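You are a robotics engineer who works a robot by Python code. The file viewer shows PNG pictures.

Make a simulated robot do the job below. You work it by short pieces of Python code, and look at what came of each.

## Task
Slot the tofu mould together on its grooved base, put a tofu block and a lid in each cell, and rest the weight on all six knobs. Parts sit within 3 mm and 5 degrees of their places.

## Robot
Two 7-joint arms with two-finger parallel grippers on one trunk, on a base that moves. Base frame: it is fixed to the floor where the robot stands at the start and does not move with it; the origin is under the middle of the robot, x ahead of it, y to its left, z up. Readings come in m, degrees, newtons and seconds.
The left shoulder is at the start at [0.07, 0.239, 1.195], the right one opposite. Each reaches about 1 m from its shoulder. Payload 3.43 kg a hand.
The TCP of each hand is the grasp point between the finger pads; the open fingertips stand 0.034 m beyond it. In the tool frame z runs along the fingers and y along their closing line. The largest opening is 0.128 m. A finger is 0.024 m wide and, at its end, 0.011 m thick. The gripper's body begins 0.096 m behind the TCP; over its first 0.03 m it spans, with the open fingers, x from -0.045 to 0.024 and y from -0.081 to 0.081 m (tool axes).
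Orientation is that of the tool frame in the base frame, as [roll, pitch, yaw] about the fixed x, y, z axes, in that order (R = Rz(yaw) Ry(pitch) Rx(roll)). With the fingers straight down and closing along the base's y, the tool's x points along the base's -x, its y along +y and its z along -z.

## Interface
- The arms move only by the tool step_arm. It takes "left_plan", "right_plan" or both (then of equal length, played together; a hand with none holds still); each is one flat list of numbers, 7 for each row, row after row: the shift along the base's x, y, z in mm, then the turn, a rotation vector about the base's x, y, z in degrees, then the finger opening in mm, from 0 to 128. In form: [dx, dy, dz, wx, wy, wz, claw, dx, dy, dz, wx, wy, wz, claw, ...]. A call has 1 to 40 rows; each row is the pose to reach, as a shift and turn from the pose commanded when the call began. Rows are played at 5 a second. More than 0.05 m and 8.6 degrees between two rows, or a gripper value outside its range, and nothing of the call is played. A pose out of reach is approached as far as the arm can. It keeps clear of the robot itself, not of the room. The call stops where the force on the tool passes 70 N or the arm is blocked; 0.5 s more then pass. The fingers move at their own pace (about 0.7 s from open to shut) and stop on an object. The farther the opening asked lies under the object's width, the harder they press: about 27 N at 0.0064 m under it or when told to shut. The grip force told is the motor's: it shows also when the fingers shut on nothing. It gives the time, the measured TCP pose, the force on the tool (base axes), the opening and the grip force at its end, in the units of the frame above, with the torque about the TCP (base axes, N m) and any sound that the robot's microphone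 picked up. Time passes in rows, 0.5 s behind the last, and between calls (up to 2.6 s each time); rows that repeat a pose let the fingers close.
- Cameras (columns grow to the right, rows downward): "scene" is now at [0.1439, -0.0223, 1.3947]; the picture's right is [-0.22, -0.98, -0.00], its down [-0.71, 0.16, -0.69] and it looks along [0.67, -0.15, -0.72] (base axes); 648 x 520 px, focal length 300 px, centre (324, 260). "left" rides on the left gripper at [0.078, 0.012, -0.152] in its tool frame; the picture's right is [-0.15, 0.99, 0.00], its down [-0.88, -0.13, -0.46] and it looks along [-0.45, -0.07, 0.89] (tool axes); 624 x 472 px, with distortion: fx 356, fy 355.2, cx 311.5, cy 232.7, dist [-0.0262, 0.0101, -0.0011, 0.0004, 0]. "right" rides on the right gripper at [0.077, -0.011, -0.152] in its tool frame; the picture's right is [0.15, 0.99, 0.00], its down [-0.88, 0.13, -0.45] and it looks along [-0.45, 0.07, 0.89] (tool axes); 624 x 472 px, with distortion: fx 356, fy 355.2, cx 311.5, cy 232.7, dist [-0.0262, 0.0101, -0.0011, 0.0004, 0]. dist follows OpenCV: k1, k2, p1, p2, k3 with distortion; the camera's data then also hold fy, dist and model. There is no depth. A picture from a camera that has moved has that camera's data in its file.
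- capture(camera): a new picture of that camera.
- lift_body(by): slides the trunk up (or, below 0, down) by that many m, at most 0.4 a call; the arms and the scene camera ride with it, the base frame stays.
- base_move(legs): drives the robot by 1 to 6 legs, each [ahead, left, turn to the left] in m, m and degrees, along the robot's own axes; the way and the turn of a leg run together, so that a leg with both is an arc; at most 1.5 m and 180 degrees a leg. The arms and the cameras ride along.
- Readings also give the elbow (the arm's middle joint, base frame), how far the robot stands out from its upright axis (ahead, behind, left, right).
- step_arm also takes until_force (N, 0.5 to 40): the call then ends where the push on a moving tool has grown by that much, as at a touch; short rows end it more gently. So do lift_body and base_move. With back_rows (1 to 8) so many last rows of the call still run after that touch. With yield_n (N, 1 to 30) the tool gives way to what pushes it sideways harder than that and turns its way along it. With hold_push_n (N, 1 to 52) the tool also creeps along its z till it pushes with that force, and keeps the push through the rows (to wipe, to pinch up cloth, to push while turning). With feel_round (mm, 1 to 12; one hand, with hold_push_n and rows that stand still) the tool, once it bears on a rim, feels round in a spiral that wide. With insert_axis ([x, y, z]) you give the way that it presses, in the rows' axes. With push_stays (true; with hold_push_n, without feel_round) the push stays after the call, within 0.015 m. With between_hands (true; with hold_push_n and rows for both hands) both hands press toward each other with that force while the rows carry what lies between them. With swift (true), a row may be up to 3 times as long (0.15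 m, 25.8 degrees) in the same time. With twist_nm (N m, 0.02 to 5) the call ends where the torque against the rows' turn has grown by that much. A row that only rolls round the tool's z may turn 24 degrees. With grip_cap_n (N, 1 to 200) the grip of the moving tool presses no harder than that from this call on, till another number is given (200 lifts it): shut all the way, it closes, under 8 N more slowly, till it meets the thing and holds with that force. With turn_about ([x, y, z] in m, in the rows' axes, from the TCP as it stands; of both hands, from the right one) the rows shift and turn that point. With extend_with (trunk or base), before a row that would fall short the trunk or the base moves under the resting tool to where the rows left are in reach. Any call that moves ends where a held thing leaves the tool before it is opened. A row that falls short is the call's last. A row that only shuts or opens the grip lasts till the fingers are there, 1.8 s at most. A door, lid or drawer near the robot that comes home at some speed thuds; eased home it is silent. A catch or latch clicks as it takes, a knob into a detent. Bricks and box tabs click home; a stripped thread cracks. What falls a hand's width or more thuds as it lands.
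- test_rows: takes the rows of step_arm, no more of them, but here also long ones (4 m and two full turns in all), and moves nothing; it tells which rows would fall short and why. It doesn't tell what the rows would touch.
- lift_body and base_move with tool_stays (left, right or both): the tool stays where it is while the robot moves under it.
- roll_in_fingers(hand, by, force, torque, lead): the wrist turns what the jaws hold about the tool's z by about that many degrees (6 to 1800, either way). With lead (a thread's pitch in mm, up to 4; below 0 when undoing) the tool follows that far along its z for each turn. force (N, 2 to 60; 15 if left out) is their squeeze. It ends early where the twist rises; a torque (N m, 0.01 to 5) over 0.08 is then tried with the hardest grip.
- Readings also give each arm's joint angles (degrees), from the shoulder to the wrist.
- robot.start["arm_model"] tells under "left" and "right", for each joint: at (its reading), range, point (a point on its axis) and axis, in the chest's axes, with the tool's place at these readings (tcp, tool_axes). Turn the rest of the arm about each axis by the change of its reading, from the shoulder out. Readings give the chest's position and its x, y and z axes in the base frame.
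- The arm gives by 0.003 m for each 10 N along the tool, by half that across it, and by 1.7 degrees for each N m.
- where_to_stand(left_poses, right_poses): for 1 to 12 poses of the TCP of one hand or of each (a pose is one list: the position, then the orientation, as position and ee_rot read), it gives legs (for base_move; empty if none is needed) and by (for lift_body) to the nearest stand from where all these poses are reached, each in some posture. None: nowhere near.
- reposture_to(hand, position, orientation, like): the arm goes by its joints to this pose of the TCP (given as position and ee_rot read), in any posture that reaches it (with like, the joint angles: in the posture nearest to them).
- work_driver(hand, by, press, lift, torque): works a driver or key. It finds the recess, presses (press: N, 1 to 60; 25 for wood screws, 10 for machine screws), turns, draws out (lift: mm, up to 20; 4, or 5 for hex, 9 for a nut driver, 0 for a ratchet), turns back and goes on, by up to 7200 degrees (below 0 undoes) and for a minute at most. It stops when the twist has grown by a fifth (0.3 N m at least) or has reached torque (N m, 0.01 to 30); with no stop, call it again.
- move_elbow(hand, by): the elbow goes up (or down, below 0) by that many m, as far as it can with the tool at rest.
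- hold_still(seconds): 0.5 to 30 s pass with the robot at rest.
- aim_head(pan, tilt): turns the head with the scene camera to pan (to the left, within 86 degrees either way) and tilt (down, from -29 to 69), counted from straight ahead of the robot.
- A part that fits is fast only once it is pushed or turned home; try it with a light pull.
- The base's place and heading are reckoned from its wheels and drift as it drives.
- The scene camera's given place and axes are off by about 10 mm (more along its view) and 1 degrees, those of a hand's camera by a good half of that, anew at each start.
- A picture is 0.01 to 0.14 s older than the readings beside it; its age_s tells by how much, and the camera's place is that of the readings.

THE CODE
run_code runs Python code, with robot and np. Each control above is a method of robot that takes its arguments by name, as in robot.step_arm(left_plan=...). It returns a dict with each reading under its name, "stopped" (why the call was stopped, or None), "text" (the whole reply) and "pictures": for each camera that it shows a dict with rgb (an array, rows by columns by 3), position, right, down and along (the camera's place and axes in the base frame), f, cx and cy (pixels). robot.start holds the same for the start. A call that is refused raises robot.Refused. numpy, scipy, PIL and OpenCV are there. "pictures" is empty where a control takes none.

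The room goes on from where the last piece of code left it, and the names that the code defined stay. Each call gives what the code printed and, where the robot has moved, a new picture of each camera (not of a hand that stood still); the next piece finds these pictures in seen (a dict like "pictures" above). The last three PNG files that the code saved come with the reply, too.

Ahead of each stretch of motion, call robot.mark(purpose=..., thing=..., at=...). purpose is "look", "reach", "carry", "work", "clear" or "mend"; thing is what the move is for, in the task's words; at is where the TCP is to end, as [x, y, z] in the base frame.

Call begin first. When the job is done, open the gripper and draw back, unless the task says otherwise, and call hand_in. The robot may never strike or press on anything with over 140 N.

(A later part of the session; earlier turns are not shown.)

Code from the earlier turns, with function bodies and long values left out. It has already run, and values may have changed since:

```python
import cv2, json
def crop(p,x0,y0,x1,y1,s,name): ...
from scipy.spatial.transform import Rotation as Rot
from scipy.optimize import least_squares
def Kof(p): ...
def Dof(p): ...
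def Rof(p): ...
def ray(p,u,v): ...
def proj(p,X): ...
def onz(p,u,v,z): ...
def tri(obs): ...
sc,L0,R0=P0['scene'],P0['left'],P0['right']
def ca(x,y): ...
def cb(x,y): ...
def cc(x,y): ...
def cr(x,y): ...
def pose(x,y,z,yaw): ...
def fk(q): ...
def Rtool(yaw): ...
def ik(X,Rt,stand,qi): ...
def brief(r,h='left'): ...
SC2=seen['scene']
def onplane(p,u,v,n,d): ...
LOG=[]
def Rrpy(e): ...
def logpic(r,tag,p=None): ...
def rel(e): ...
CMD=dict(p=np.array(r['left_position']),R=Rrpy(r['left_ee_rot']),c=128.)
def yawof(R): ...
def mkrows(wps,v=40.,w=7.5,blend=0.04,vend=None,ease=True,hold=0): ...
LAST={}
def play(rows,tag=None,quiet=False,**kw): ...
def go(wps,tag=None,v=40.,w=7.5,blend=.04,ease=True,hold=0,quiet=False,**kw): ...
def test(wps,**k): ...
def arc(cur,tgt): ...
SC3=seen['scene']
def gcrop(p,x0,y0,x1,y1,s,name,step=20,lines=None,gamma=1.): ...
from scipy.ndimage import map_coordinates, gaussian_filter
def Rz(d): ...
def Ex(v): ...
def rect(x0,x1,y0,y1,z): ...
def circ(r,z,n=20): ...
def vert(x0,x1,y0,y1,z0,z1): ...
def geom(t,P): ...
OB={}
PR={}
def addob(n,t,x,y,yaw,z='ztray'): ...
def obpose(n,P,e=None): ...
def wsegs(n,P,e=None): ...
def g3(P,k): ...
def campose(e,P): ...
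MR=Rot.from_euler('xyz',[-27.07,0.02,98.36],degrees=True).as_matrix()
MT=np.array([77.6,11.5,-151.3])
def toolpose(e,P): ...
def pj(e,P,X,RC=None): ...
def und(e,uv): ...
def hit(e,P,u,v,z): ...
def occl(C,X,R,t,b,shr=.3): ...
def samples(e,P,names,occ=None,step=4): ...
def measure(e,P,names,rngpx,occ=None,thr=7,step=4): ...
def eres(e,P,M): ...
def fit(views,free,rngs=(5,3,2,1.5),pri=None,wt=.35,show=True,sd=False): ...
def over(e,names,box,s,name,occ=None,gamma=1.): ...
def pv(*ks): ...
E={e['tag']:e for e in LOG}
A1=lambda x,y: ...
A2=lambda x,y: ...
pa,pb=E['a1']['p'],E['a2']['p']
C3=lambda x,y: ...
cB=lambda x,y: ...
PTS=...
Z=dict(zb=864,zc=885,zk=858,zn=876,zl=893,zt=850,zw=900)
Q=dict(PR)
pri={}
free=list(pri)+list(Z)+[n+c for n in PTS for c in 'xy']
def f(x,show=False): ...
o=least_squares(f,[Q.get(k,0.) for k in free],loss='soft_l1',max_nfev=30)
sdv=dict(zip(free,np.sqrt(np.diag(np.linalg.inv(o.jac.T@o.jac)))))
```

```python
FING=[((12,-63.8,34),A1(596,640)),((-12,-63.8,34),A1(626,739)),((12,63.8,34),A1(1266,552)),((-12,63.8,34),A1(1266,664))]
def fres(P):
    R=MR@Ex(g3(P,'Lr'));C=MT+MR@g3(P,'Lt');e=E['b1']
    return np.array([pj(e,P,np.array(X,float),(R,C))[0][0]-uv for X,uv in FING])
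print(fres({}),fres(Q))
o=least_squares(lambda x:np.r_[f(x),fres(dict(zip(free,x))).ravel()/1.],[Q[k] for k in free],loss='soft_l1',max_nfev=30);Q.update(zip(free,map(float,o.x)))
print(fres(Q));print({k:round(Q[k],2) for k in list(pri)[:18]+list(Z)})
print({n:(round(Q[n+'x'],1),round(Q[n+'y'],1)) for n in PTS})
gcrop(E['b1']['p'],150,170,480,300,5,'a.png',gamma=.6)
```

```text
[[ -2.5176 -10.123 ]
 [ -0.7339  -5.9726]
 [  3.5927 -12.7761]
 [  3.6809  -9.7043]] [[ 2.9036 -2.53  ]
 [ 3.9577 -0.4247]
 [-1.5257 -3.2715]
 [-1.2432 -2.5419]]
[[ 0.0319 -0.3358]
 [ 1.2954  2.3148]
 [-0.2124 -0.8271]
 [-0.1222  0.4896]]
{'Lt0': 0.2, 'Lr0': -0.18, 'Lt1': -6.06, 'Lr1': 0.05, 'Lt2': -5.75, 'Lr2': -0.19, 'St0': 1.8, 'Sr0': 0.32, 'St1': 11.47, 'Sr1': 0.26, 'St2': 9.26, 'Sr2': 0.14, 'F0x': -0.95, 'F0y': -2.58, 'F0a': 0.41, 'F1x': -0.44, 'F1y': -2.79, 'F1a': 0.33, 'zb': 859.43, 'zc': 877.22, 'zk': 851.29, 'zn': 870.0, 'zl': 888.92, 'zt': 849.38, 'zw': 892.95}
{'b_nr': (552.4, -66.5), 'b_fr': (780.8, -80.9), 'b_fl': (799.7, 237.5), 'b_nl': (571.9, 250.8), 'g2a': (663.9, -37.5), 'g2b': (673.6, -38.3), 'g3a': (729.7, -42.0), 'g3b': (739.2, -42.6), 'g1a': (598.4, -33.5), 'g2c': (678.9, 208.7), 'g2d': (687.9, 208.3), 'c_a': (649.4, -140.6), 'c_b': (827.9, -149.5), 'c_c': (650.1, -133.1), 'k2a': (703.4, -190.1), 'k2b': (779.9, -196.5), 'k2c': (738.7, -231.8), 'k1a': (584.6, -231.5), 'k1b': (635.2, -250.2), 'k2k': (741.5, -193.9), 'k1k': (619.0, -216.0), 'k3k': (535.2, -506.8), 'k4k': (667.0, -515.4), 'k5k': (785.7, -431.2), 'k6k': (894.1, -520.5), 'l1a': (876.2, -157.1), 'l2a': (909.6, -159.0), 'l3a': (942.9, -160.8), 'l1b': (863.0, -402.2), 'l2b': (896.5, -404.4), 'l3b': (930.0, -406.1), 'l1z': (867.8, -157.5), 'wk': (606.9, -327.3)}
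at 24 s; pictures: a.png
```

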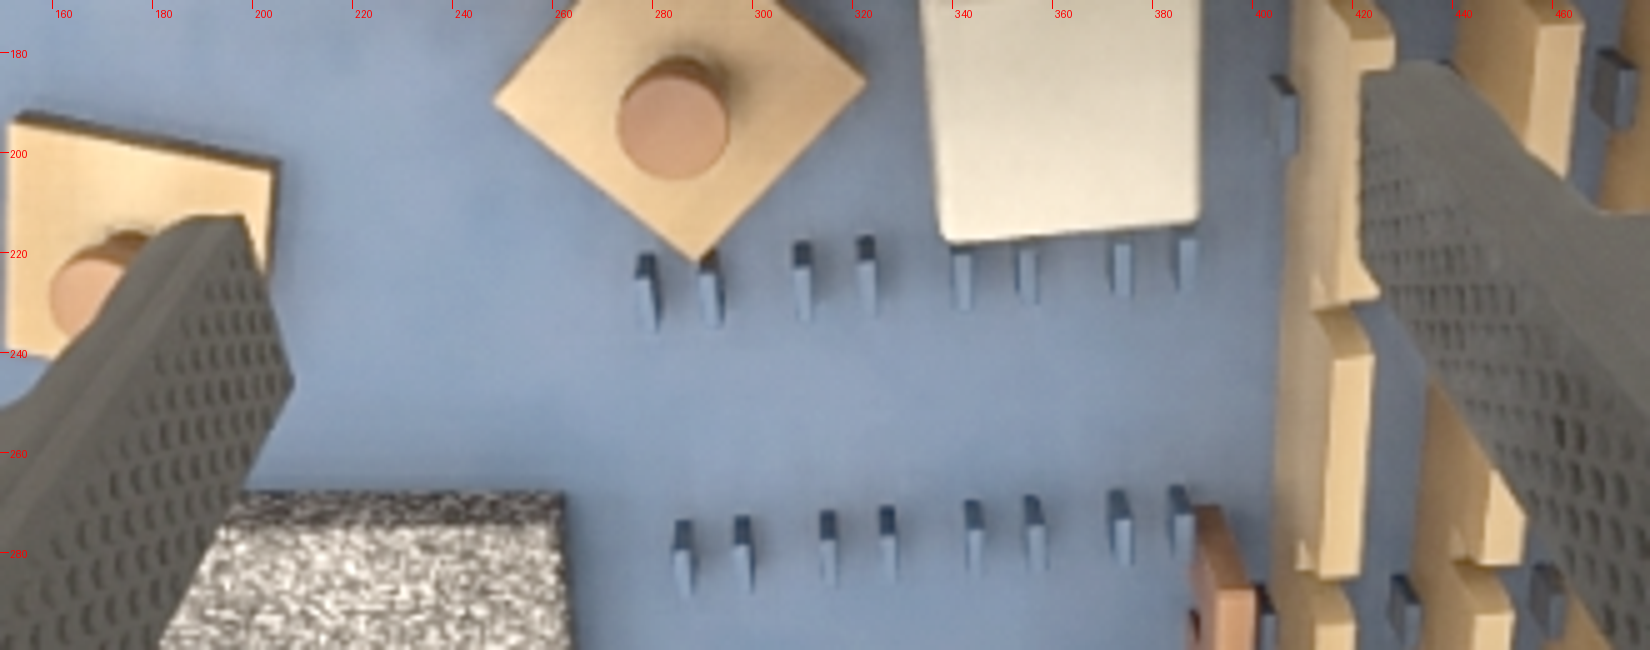

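```python
for k in pri: PR[k]=Q[k]
PR.update(ztray=846.,zb=859.4,bL=319.,bW=228.7,gL=246.7,gW=9.7,pitch=65.6,pitch2=65.6,cL=178.7,cT=8.,cH=31.2,lL=245.5,lT=8.,lH=43.,sW=10.,sD=16.,kS=54.,kT=5.3,kR=10.,kH=24.,tS=50.,tH=28.,wL=170.,wW=105.,wT=15.,wR=15.,wH=47.)
addob('base','base',676.2,85.2,86.5,'zb')
addob('l1','long',865.6,-279.4,86.9);addob('l2','long',899,-281.5,86.9);addob('l3','long',932.4,-283.3,86.9)
addob('cl','cross',738.8,-141.2,-2.9)
def h3(x,y,z): return hit(E['sc3'],PR,*C3(x,y),z)
def fromends(n,t,a,b,z):
    A,B=h3(*a,z),h3(*b,z);m=(A+B)/2;addob(n,t,m[0],m[1],np.degrees(np.arctan2(*(A-B)[1::-1])));print(n,m,np.linalg.norm(A-B),PR[n+'.a'])
fromends('cn','cross',(404,987),(879,1175),877.2);fromends('cm','cross',(693,338),(1066,446),877.2);fromends('cf','cross',(724,173),(1068,270),877.2)
def fromquad(n,t,q,z):
    X=np.array([h3(*a,z) for a in q]);m=X.mean(0);d=np.roll(X,-1,0)-X
    a=np.degrees(np.angle(np.sum(np.exp(4j*np.arctan2(d[:,1],d[:,0]))))/4);addob(n,t,m[0],m[1],a);print(n,m,np.linalg.norm(d,axis=1),a)
fromquad('k1','lid',[(257,690),(336,610),(431,678),(352,768)],851.3);fromquad('k2','lid',[(313,432),(417,405),(460,485),(355,522)],851.3)
fromquad('k3','lid',[(903,1041),(1040,1018),(1098,1166),(956,1190)],851.3);fromquad('k4','lid',[(968,818),(1030,726),(1147,800),(1090,893)],851.3)
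fromquad('k5','lid',[(833,481),(948,481),(972,582),(852,582)],851.3);fromquad('k6','lid',[(1038,394),(1124,353),(1200,425),(1113,467)],851.3)
fromquad('t1','tofu',[(175,832),(283,770),(349,863),(238,931)],874);fromquad('t2','tofu',[(385,348),(425,279),(516,303),(480,374)],874)
fromquad('t3','tofu',[(780,833),(800,727),(922,756),(908,866)],874);fromquad('t4','tofu',[(818,667),(852,575),(966,611),(934,706)],874)
fromquad('t5','tofu',[(1008,652),(1042,562),(1155,598),(1127,690)],874);fromquad('t6','tofu',[(1086,545),(1103,462),(1218,487),(1208,573)],874)
fromquad('w','weight',[(556,582),(765,668),(625,1010),(390,895)],861)
ALL=list(OB)
over(E['sc3'],ALL,(270,190,490,420),6,'a.png');over(E['b1'],ALL,(20,0,560,360),3,'b.png')
```

```text
cn [ 487.7421 -374.8112  877.2   ] 178.95813823823212 87.79907921891736
cm [ 842.0725 -404.1892  877.2   ] 177.50658766077984 88.12375765809634
cf [ 958.5024 -393.7895  877.2   ] 177.44891929448582 86.94121363886126
k1 [ 619.3646 -215.902   851.3   ] [53.6348 54.288  55.8744 55.6684] -20.378177709652395
k2 [ 742.1793 -193.5421  851.3   ] [53.6545 52.1318 54.3666 56.7712] 40.76707544427089
k3 [ 535.4374 -506.9424  851.3   ] [55.4279 55.4453 54.6649 55.0544] 28.782037171560713
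k4 [ 666.3116 -515.3207  851.3   ] [56.0841 53.3606 53.6602 53.3467] -19.72070538234552
k5 [ 785.3609 -431.7191  851.3   ] [54.6202 57.0399 54.6416 57.0386] 19.361789218037526
k6 [ 894.6369 -520.5878  851.3   ] [56.3445 52.0122 55.4512 51.326 ] -41.90725278166558
t1 [ 526.497  -214.0227  874.    ] [50.723  48.5189 51.2603 48.8806] -37.08360323886241
t2 [ 815.2945 -201.9233  874.    ] [50.1959 47.5049 50.1454 48.2587] -2.1173267471046535
t3 [ 630.0256 -430.5429  874.    ] [50.039  49.7988 50.562  50.3012] 3.044505873199882
t4 [ 709.2714 -434.1518  874.    ] [51.9924 49.8584 52.4381 49.1603] -4.363996445975435
t5 [ 744.6644 -510.4808  874.    ] [52.9593 48.6033 52.1396 49.4408] -5.660081509082922
t6 [ 814.6911 -534.9463  874.    ] [50.5194 50.9178 50.6486 52.2016] 0.4773994113799767
w [ 607.326 -327.19   861.   ] [ 97.7477 168.2581 100.0995 167.249 ] -7.280380869821483
at 24 s; pictures: a.png, b.png
```

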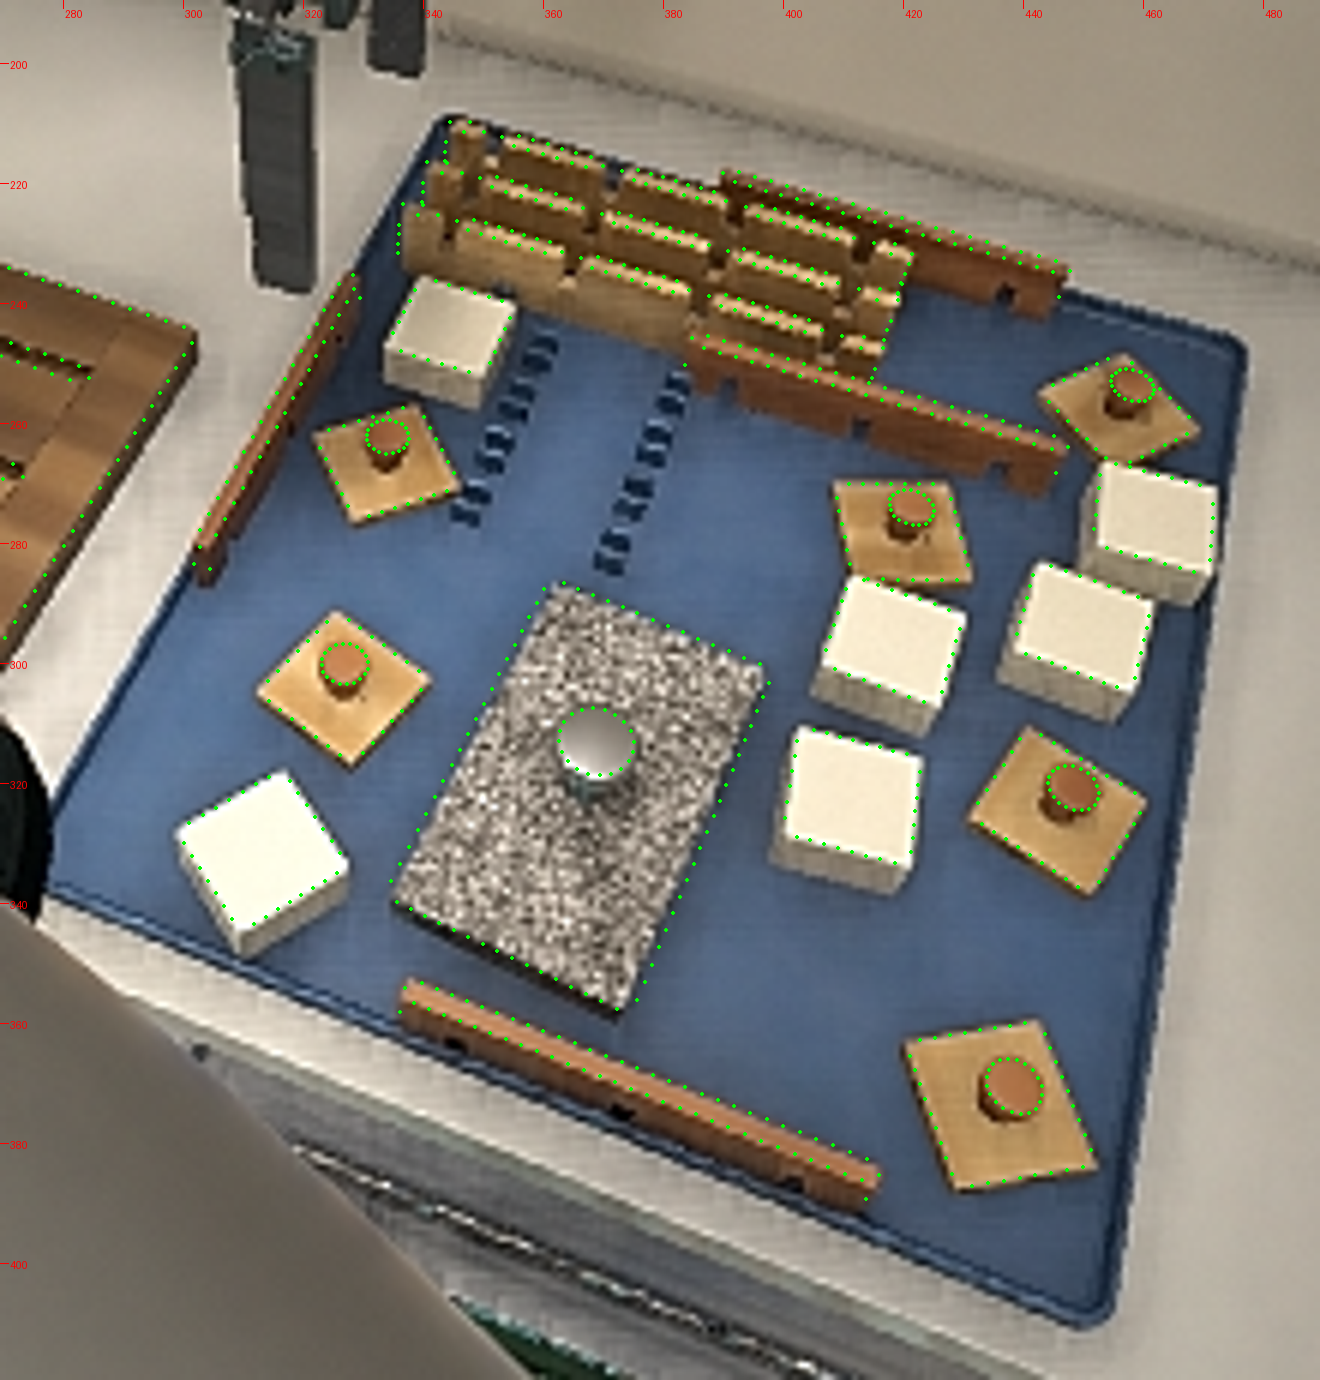

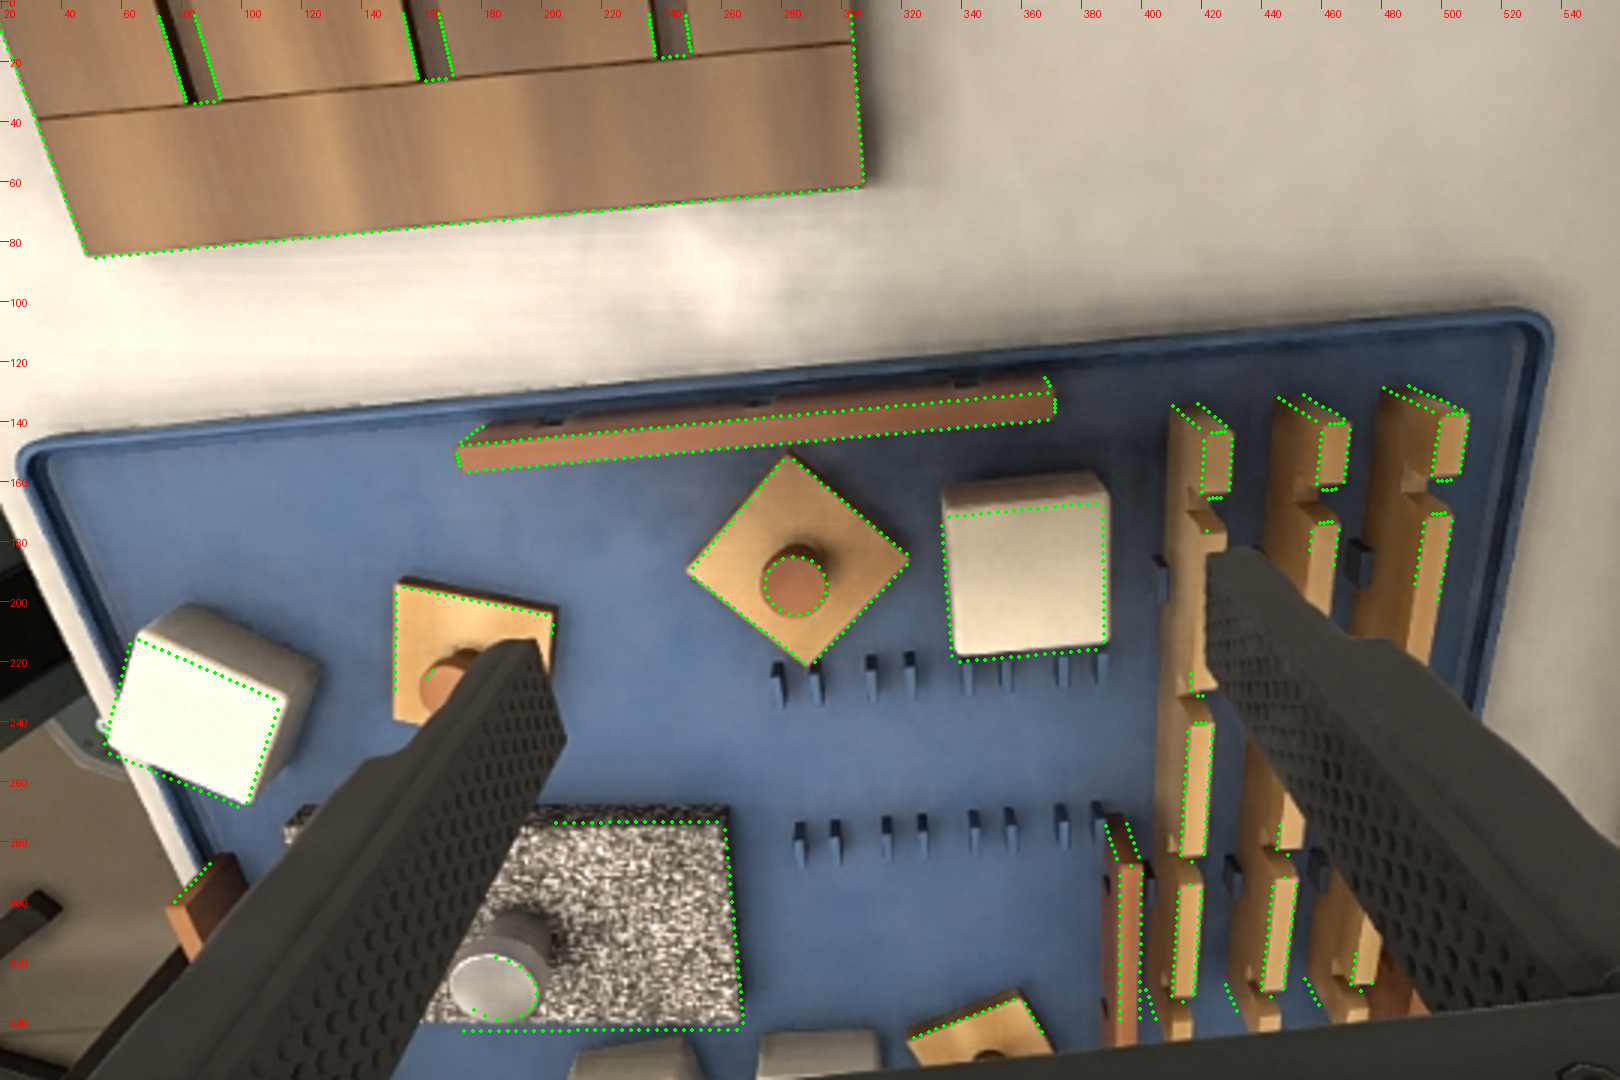

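```python
import time
_ws={}
_geom0=geom
DK=dict(base=['bL','bW','gL','gW','pitch'],cross=['cL','cT','cH'],long=['lL','lT','lH','sW','pitch2','sD'],lid=['kS','kT','kR','kH'],tofu=['tS','tH'],weight=['wL','wW','wT','wR','wH'])
def wsegs(n,P,e=None):
    t=OB[n]['t'];key=(t,)+tuple(P[k] for k in DK[t])
    if key not in _ws:
        if len(_ws)>3000:_ws.clear()
        _ws[key]=np.array(geom(t,P)[0],float)
    R,tt=obpose(n,P,e);return _ws[key]@R.T+tt
def eres(e,P,M):
    R,C=campose(e,P);out=[]
    for n,I,m,_ in M:
        c=(wsegs(n,P,e)-C)@R;a,b=c[:,0],c[:,1]
        l=np.c_[a[:,1]*b[:,2]-a[:,2]*b[:,1],a[:,2]*b[:,0]-a[:,0]*b[:,2],a[:,0]*b[:,1]-a[:,1]*b[:,0]];l/=np.hypot(l[:,0],l[:,1])[:,None]+1e-12
        out.append((l[I]*m).sum(1)*e['p']['f'])
    return np.concatenate(out) if out else np.zeros(0)
def fit(views,free,rngs=(5,3,2,1.5),pri=None,wt=.35,show=True,extra=None,it=2):
    """Gauss-Newton with reweighting; returns sigmas"""
    pri=pri or {}
    for k in list(free)+list(pri): PR.setdefault(k,0.)
    for rg in rngs:
        Ms=[measure(v[0],PR,v[1],rg,v[2] if len(v)>2 else None) for v in views];fs=max(.35,rg/4)
        wv=np.concatenate([np.full(sum(len(m[1]) for m in M),v[0].get('wt',1.)) for v,M in zip(views,Ms)])
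        def fe(P): return np.concatenate([eres(v[0],P,M) for v,M in zip(views,Ms)])
        def fp(P): return np.r_[[(P[k]-m)/s for k,(m,s) in pri.items()],extra(P) if extra else []]
        for _ in range(it):
            r0,p0=fe(PR),fp(PR);J=[];Jp=[]
            for k in free:
                P=dict(PR);P[k]+=.01;J.append((fe(P)-r0)/.01);Jp.append((fp(P)-p0)/.01)
            J=np.array(J).T;Jp=np.array(Jp).T.reshape(len(p0),len(free));d=np.zeros(len(free))
            for _ in range(6):
                w=(wv*wt/fs)**2/(1+((r0+J@d)/fs)**2)
                H=J.T@(J*w[:,None])+Jp.T@Jp+np.eye(len(free))*1e-3;d=-np.linalg.solve(H,J.T@(w*r0)+Jp.T@p0)
            for k,x in zip(free,d): PR[k]=float(PR[k]+x)
    if show:
        for v,M in zip(views,Ms):
            r_=eres(v[0],PR,M);print(v[0]['tag'],len(r_),'med',round(float(np.median(np.abs(r_))),2) if len(r_) else None,end='; ')
        print()
    return dict(zip(free,np.sqrt(np.diag(np.linalg.inv(H)))))
def pk(n): return [n+'.x',n+'.y',n+'.a']
def campri(t,st=.7,sr=.08): return {**{f'{t}:t{i}':(0,st) for i in range(3)},**{f'{t}:r{i}':(0,sr) for i in range(3)}}
PR.update(wW=99.,wL=168.)
for t in ('sc0','sc3'):E[t]['wt']=.7
dims=['zb','bL','bW','gL','gW','pitch','pitch2','cL','cT','cH','lL','lT','lH','sW','kS','kT','kR','kH','tS','tH','wL','wW','wT','wR','wH']
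V=[(E[t],ALL) for t in ('start','s1','a1','a2','b1','sc0','sc3')]
t0=time.time();pr=dict(pri);pr.update({k:(PR[k],4) for k in dims})
sd=fit(V,list(pr)+[k for n in ALL for k in pk(n)],rngs=(3,2,1.5),pri=pr,extra=lambda P:fres(P).ravel()/1.2)
print(time.time()-t0);print({k:(round(PR[k],2),round(float(sd[k]),2)) for k in dims+list(pri)[:18]})
for n in ALL: print(n,[round(PR[k],2) for k in pk(n)],end='; ')
for t in ('start','s1','a1','a2','b1'): print(t,g3(PR,t+':t'),g3(PR,t+':r'))
over(E['a1'],ALL,(0,0,440,360),3,'a.png');over(E['b1'],ALL,(330,110,530,350),6,'b.png')
```

```text
start 1032 med 0.13; s1 1020 med 0.12; a1 928 med 0.1; a2 867 med 0.12; b1 806 med 0.12; sc0 944 med 0.15; sc3 879 med 0.11; 
15.03288221359253
{'zb': (860.5, 1.13), 'bL': (318.86, 0.98), 'bW': (229.27, 0.72), 'gL': (248.06, 0.81), 'gW': (9.91, 0.08), 'pitch': (65.78, 0.21), 'pitch2': (65.87, 0.26), 'cL': (179.23, 0.69), 'cT': (7.85, 0.1), 'cH': (31.42, 1.16), 'lL': (245.67, 0.91), 'lT': (8.03, 0.12), 'lH': (38.51, 1.19), 'sW': (12.53, 0.3), 'kS': (54.48, 0.2), 'kT': (4.63, 1.15), 'kR': (10.73, 0.11), 'kH': (25.92, 1.12), 'tS': (51.24, 0.22), 'tH': (24.53, 1.13), 'wL': (168.4, 0.63), 'wW': (99.1, 0.46), 'wT': (13.25, 1.18), 'wR': (16.79, 0.23), 'wH': (47.34, 1.12), 'Lt0': (-0.2, 0.5), 'Lr0': (0.17, 0.07), 'Lt1': (-4.54, 0.42), 'Lr1': (0.16, 0.11), 'Lt2': (-5.98, 0.89), 'Lr2': (-0.38, 0.19), 'St0': (1.25, 2.78), 'Sr0': (0.3, 0.12), 'St1': (11.24, 1.86), 'Sr1': (0.29, 0.2), 'St2': (8.95, 2.22), 'Sr2': (-0.02, 0.18), 'F0x': (0.48, 1.05), 'F0y': (-1.94, 1.03), 'F0a': (0.3, 0.09), 'F1x': (0.55, 0.9), 'F1y': (-2.56, 0.87), 'F1a': (0.23, 0.09)}
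base [675.98, 85.48, 86.6]; l1 [868.1, -280.57, 87.07]; l2 [901.97, -282.17, 87.11]; l3 [935.94, -284.02, 87.05]; cl [738.68, -140.86, -2.67]; cn [486.9, -375.24, 87.46]; cm [841.85, -402.83, 87.34]; cf [958.02, -393.15, 87.18]; k1 [619.55, -215.25, -19.79]; k2 [741.89, -192.96, 40.49]; k3 [535.87, -506.95, 29.27]; k4 [666.94, -515.35, -19.73]; k5 [786.55, -431.45, 19.73]; k6 [895.52, -521.01, -43.81]; t1 [527.27, -213.88, -37.9]; t2 [817.7, -200.2, -2.23]; t3 [631.91, -431.36, 4.21]; t4 [712.37, -435.27, -4.19]; t5 [747.69, -512.26, -5.28]; t6 [818.88, -537.0, 2.05]; w [607.87, -326.73, -7.36]; start [ 0.0314  0.0168 -0.2239] [ 0.026  -0.0055 -0.0108]
s1 [-0.1389 -0.4752  0.1668] [-0.0202  0.012  -0.0914]
a1 [ 0.3304 -0.0305 -0.3718] [-0.0095 -0.0107 -0.0023]
a2 [-0.1903  0.5001  0.7983] [0.0317 0.0366 0.0809]
b1 [ 0.0021 -0.0095 -0.0744] [-0.015  -0.0115  0.0129]
at 24 s; pictures: a.png, b.png
```

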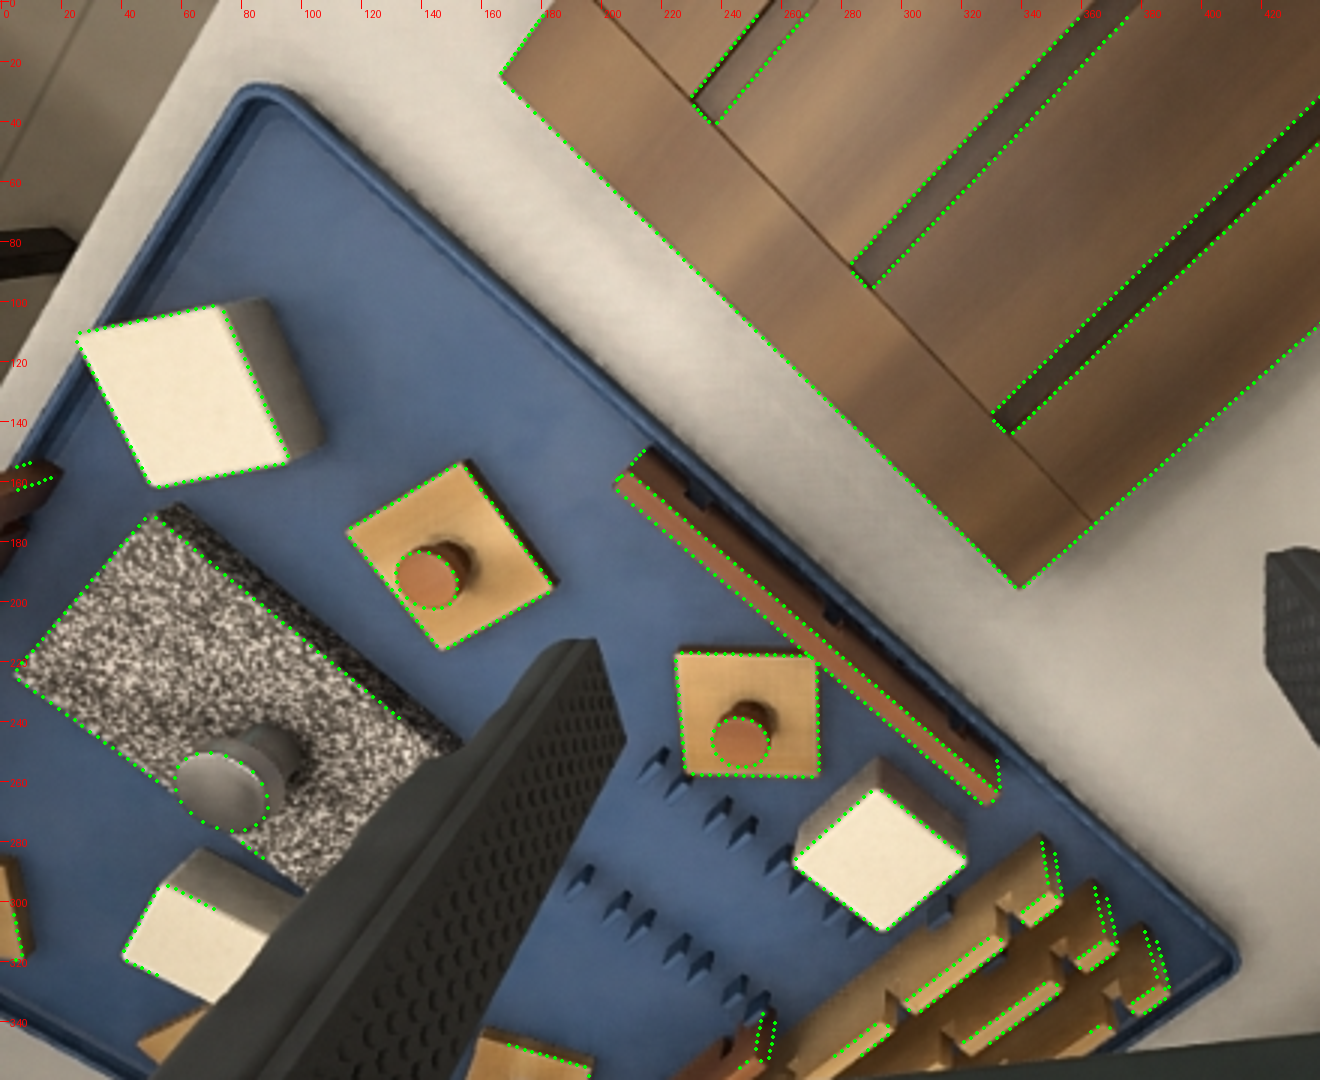

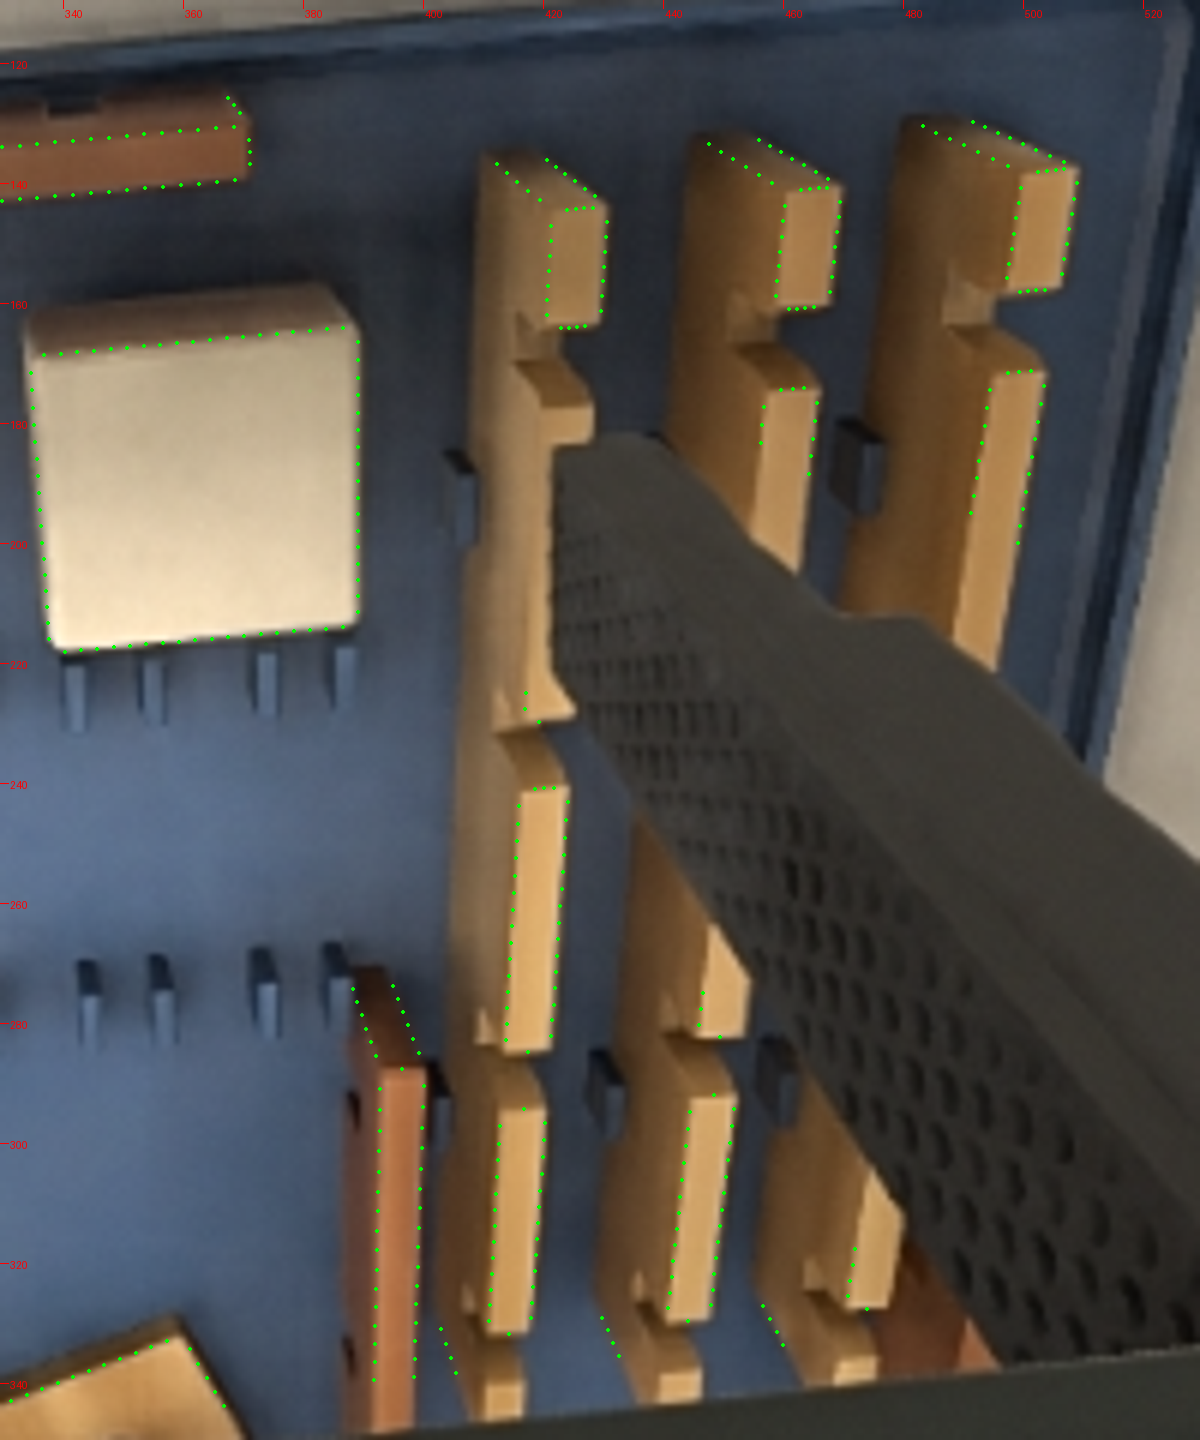

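```python
OFF=dict(p=np.zeros(3),a=0.)
def tp(e,P=None):
    R,t=toolpose(e,P or PR);y=yawof(R);return t,y,Rot.from_matrix(Rtool(y).T@R).as_rotvec(degrees=True)
def snap(tag,r=None):
    r=r or LAST['r'];e=logpic(r,tag,robot.capture(camera='left')['pictures']['left']);E[tag]=e;e['cmd']=(CMD['p']*1000,yawof(CMD['R']))
    t,y,tl=tp(e);print(tag,'tool',np.round(t,2),round(y,2),'tilt',np.round(tl,2),'| tool-cmd',np.round(t-e['cmd'][0],2),round((y-e['cmd'][1]+180)%360-180,2),'| read-tool',np.round(e['pos']*1000-t,2));return e
def setoff(e):
    t,y,_=tp(e);OFF['p']=t-e['cmd'][0];OFF['a']=(y-e['cmd'][1]+180)%360-180
def W(x,y,z,yaw,c):
    q=(np.array([x,y,z])-OFF['p'])/1000;return (q[0],q[1],q[2],yaw-OFF['a'],c)
def mark(pu,th,x,y,z): robot.mark(purpose=pu,thing=th,at=[round(float(x)/1000,4),round(float(y)/1000,4),round(float(z)/1000,4)])
e=snap('b1b');setoff(e)
x,y,a=[PR[k] for k in pk('l1')]
mark('reach','first long wall of the mould',x,y,898)
r=go([W(x,y,990,a,40),W(x,y,942,a,22)],blend=.045)
e=snap('l1pre')
over(e,ALL,(150,0,480,360),4,'a.png')
```

```text
b1b tool [ 772.89 -158.   1040.73] 90.19 tilt [-0.01 -0.1  -0.  ] | tool-cmd [ 0.09 -0.9   0.13] -0.11 | read-tool [-0.09  0.9  -0.13]
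stopped None | pos [0.8648, -0.2799, 0.9436] rot [179.9, -0.2, 87.2] F [-0.2, -0.3, 0.1] T [0.04, -0.05, 0.06] w 0.022 gf 0.0 q [63.4, 55.4, -77.0, 88.2, 75.2, -80.4, -30.7] el [0.6803, -0.0017, 1.2436] chest [0.1254, -0.3457, 1.3605]
    ["left joints allow a turn about the tool's z of: [140.0, -210.0]", 'stops so far: 1']
l1pre tool [ 865.47 -281.58  941.82] 87.15 tilt [ 0.    0.21 -0.  ] | tool-cmd [-2.54 -1.9  -0.05] -0.03 | read-tool [-0.67  1.68  1.78]
at 26 s; pictures: scene, left, a.png
```

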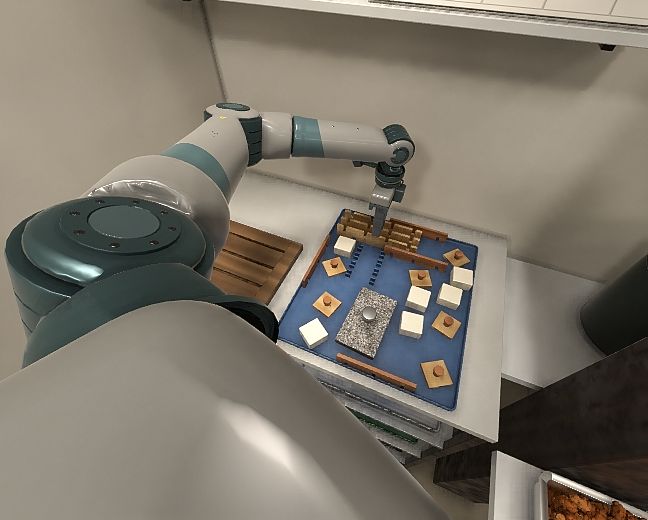

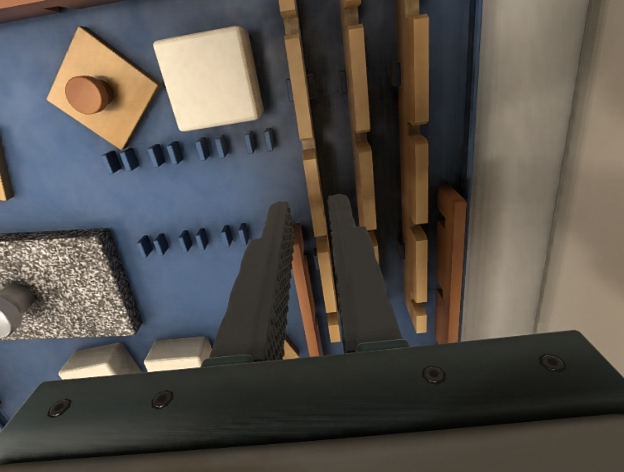

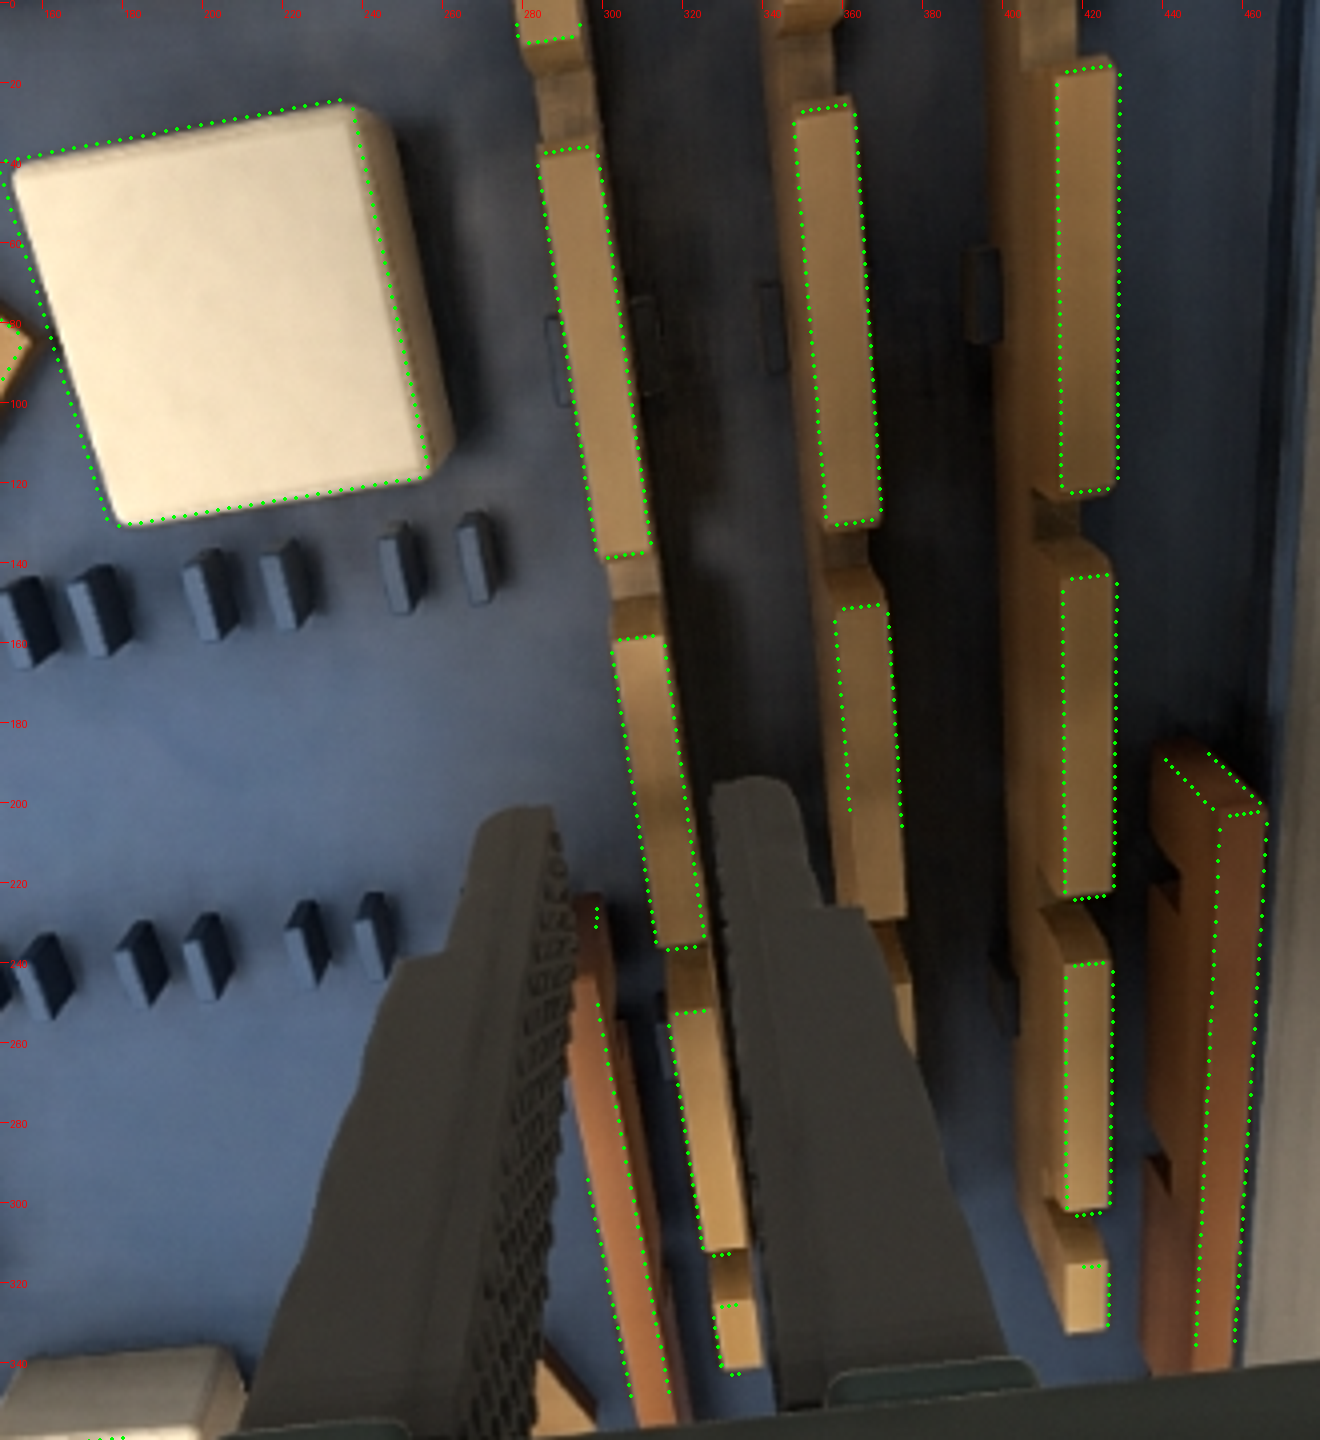

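```python
PR['ztray']=844.
for k in ('cH','lH','kT','kH','tH','wT','wH'): PR[k]+=2
pr=dict(pri);pr.update({k:(PR[k],4) for k in dims});pr.update(campri('l1pre'))
V=[(E[t],ALL) for t in ('start','s1','a1','a2','b1','sc0','sc3','l1pre')]
sd=fit(V,list(pr)+[k for n in ALL for k in pk(n)],rngs=(2.5,1.5),pri=pr,extra=lambda P:fres(P).ravel()/1.2)
print({k:(round(PR[k],2),round(float(sd[k]),2)) for k in dims+list(pri)[:6]})
for n in ALL: print(n,[round(PR[k],2) for k in pk(n)],end='; ')
print()
for t in ('start','s1','a1','a2','b1','l1pre'): print(t,g3(PR,t+':t'),g3(PR,t+':r'))
print(fres(PR),tp(e))
def fingerover(e,name,box=(240,170,400,290),s=8):
    R=MR@Ex(g3(PR,'Lr'));C=MT+MR@g3(PR,'Lt');h=e['w']*500;ls=[]
    for sg in (1,-1):
        ls.append(([tuple(q) for q in pj(e,PR,np.array([(12,sg*h,0),(12,sg*h,34),(-12,sg*h,34),(-12,sg*h,0)],float),(R,C))[0]],(0,255,0)))
    gcrop(e['p'],*box,s,name,lines=ls,gamma=.6)
fingerover(e,'a.png')
```

```text
start 1030 med 0.13; s1 1023 med 0.12; a1 930 med 0.1; a2 867 med 0.12; b1 798 med 0.12; sc0 942 med 0.15; sc3 878 med 0.12; l1pre 778 med 0.13; 
{'zb': (859.26, 1.03), 'bL': (319.99, 0.84), 'bW': (230.07, 0.61), 'gL': (248.95, 0.71), 'gW': (9.94, 0.08), 'pitch': (66.01, 0.18), 'pitch2': (66.06, 0.21), 'cL': (179.96, 0.59), 'cT': (7.89, 0.09), 'cH': (32.1, 1.0), 'lL': (246.33, 0.72), 'lT': (8.03, 0.07), 'lH': (39.29, 0.99), 'sW': (12.85, 0.17), 'kS': (54.63, 0.17), 'kT': (5.05, 1.02), 'kR': (10.75, 0.09), 'kH': (26.38, 1.0), 'tS': (51.38, 0.17), 'tH': (25.15, 1.0), 'wL': (168.74, 0.54), 'wW': (99.24, 0.38), 'wT': (14.26, 1.04), 'wR': (16.76, 0.22), 'wH': (48.36, 1.01), 'Lt0': (-0.05, 0.45), 'Lr0': (0.2, 0.06), 'Lt1': (-4.41, 0.39), 'Lr1': (0.14, 0.09), 'Lt2': (-6.19, 0.86), 'Lr2': (-0.33, 0.17)}
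base [675.72, 86.3, 86.56]; l1 [868.22, -281.06, 87.03]; l2 [902.25, -282.77, 87.05]; l3 [936.28, -284.55, 86.98]; cl [738.51, -140.92, -2.71]; cn [485.72, -375.97, 87.44]; cm [841.81, -403.96, 87.27]; cf [958.44, -393.61, 86.96]; k1 [618.86, -215.58, -19.78]; k2 [741.69, -193.29, 40.46]; k3 [534.77, -508.11, 29.04]; k4 [666.35, -516.55, -19.78]; k5 [786.38, -432.61, 19.75]; k6 [895.65, -522.49, -43.84]; t1 [526.23, -214.07, -37.9]; t2 [817.76, -200.54, -2.18]; t3 [631.12, -432.31, 4.26]; t4 [711.97, -435.98, -5.22]; t5 [747.25, -513.44, -5.31]; t6 [818.64, -538.3, 2.0]; w [607.09, -327.02, -7.43]; 
start [ 0.0163  0.0536 -0.2321] [ 0.0417 -0.0107 -0.01  ]
s1 [-0.1333 -0.3934  0.1626] [-0.0032  0.0073 -0.09  ]
a1 [ 0.2247  0.034  -0.5432] [ 0.0012 -0.0188 -0.0014]
a2 [-0.0908  0.3542  0.4724] [0.0303 0.0334 0.0815]
b1 [-0.0742 -0.0245 -0.4073] [-0.0087 -0.0034  0.0262]
l1pre [ 0.1173 -0.0055  0.9429] [ 0.0037  0.029  -0.0166]
[[ 0.2426 -1.0421]
 [ 1.3024  1.7141]
 [-0.5447 -0.9918]
 [-0.4764  0.33  ]] (array([ 865.4882, -281.5712,  942.765 ]), np.float64(87.13079018874608), array([ 0.0316,  0.2109, -0.0001]))
at 26 s; pictures: a.png
```

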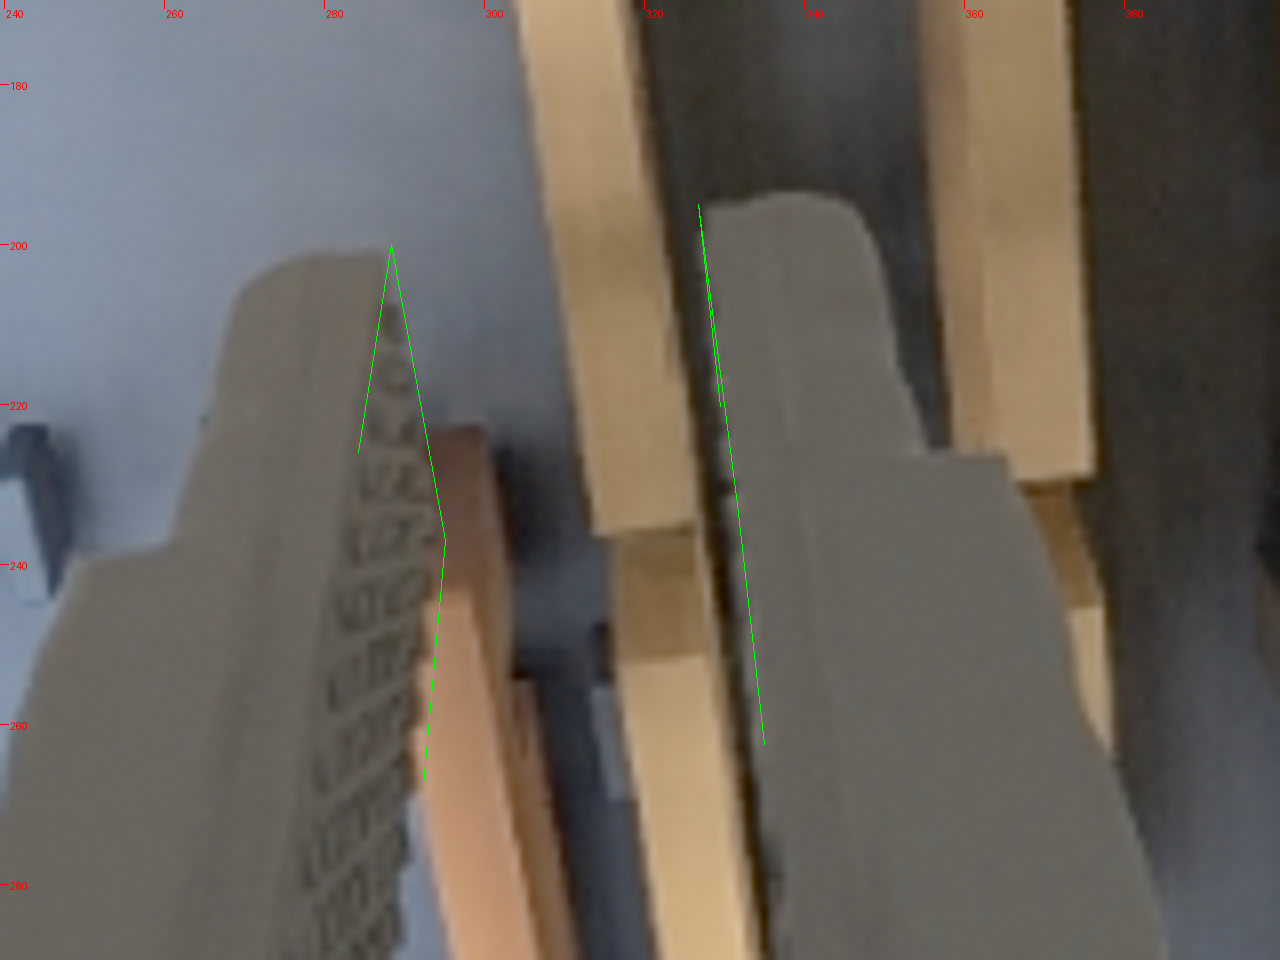

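```python
setoff(e);x,y,a=[PR[k] for k in pk('l1')]
def addgrip(rows,c,n=1):
    l=rows[-1].copy();l[6]=c;return np.vstack([rows]+[l]*n)
rows=mkrows([W(x,y,897,a,20)],v=25)
r=play(addgrip(rows,0))
e=snap('l1grip')
over(e,ALL,(150,0,480,360),4,'a.png')
```

```text
stopped None | pos [0.8688, -0.2781, 0.8971] rot [180.0, 0.1, 87.3] F [-0.4, 0.4, -0.2] T [0.08, 0.01, -0.03] w 0.0074 gf 26.5 q [59.8, 53.3, -77.4, 83.6, 73.4, -76.0, -32.8] el [0.6788, -0.0102, 1.2239] chest [0.1254, -0.3455, 1.3605]
    ["left joints allow a turn about the tool's z of: [140.0, -210.0]", 'stops so far: 1']
l1grip tool [ 869.08 -279.53  895.52] 87.14 tilt [ 0.06 -0.08  0.  ] | tool-cmd [-1.66 -0.36 -0.59] 0.07 | read-tool [-0.28  1.43  1.58]
at 29 s; pictures: scene, left, a.png
```

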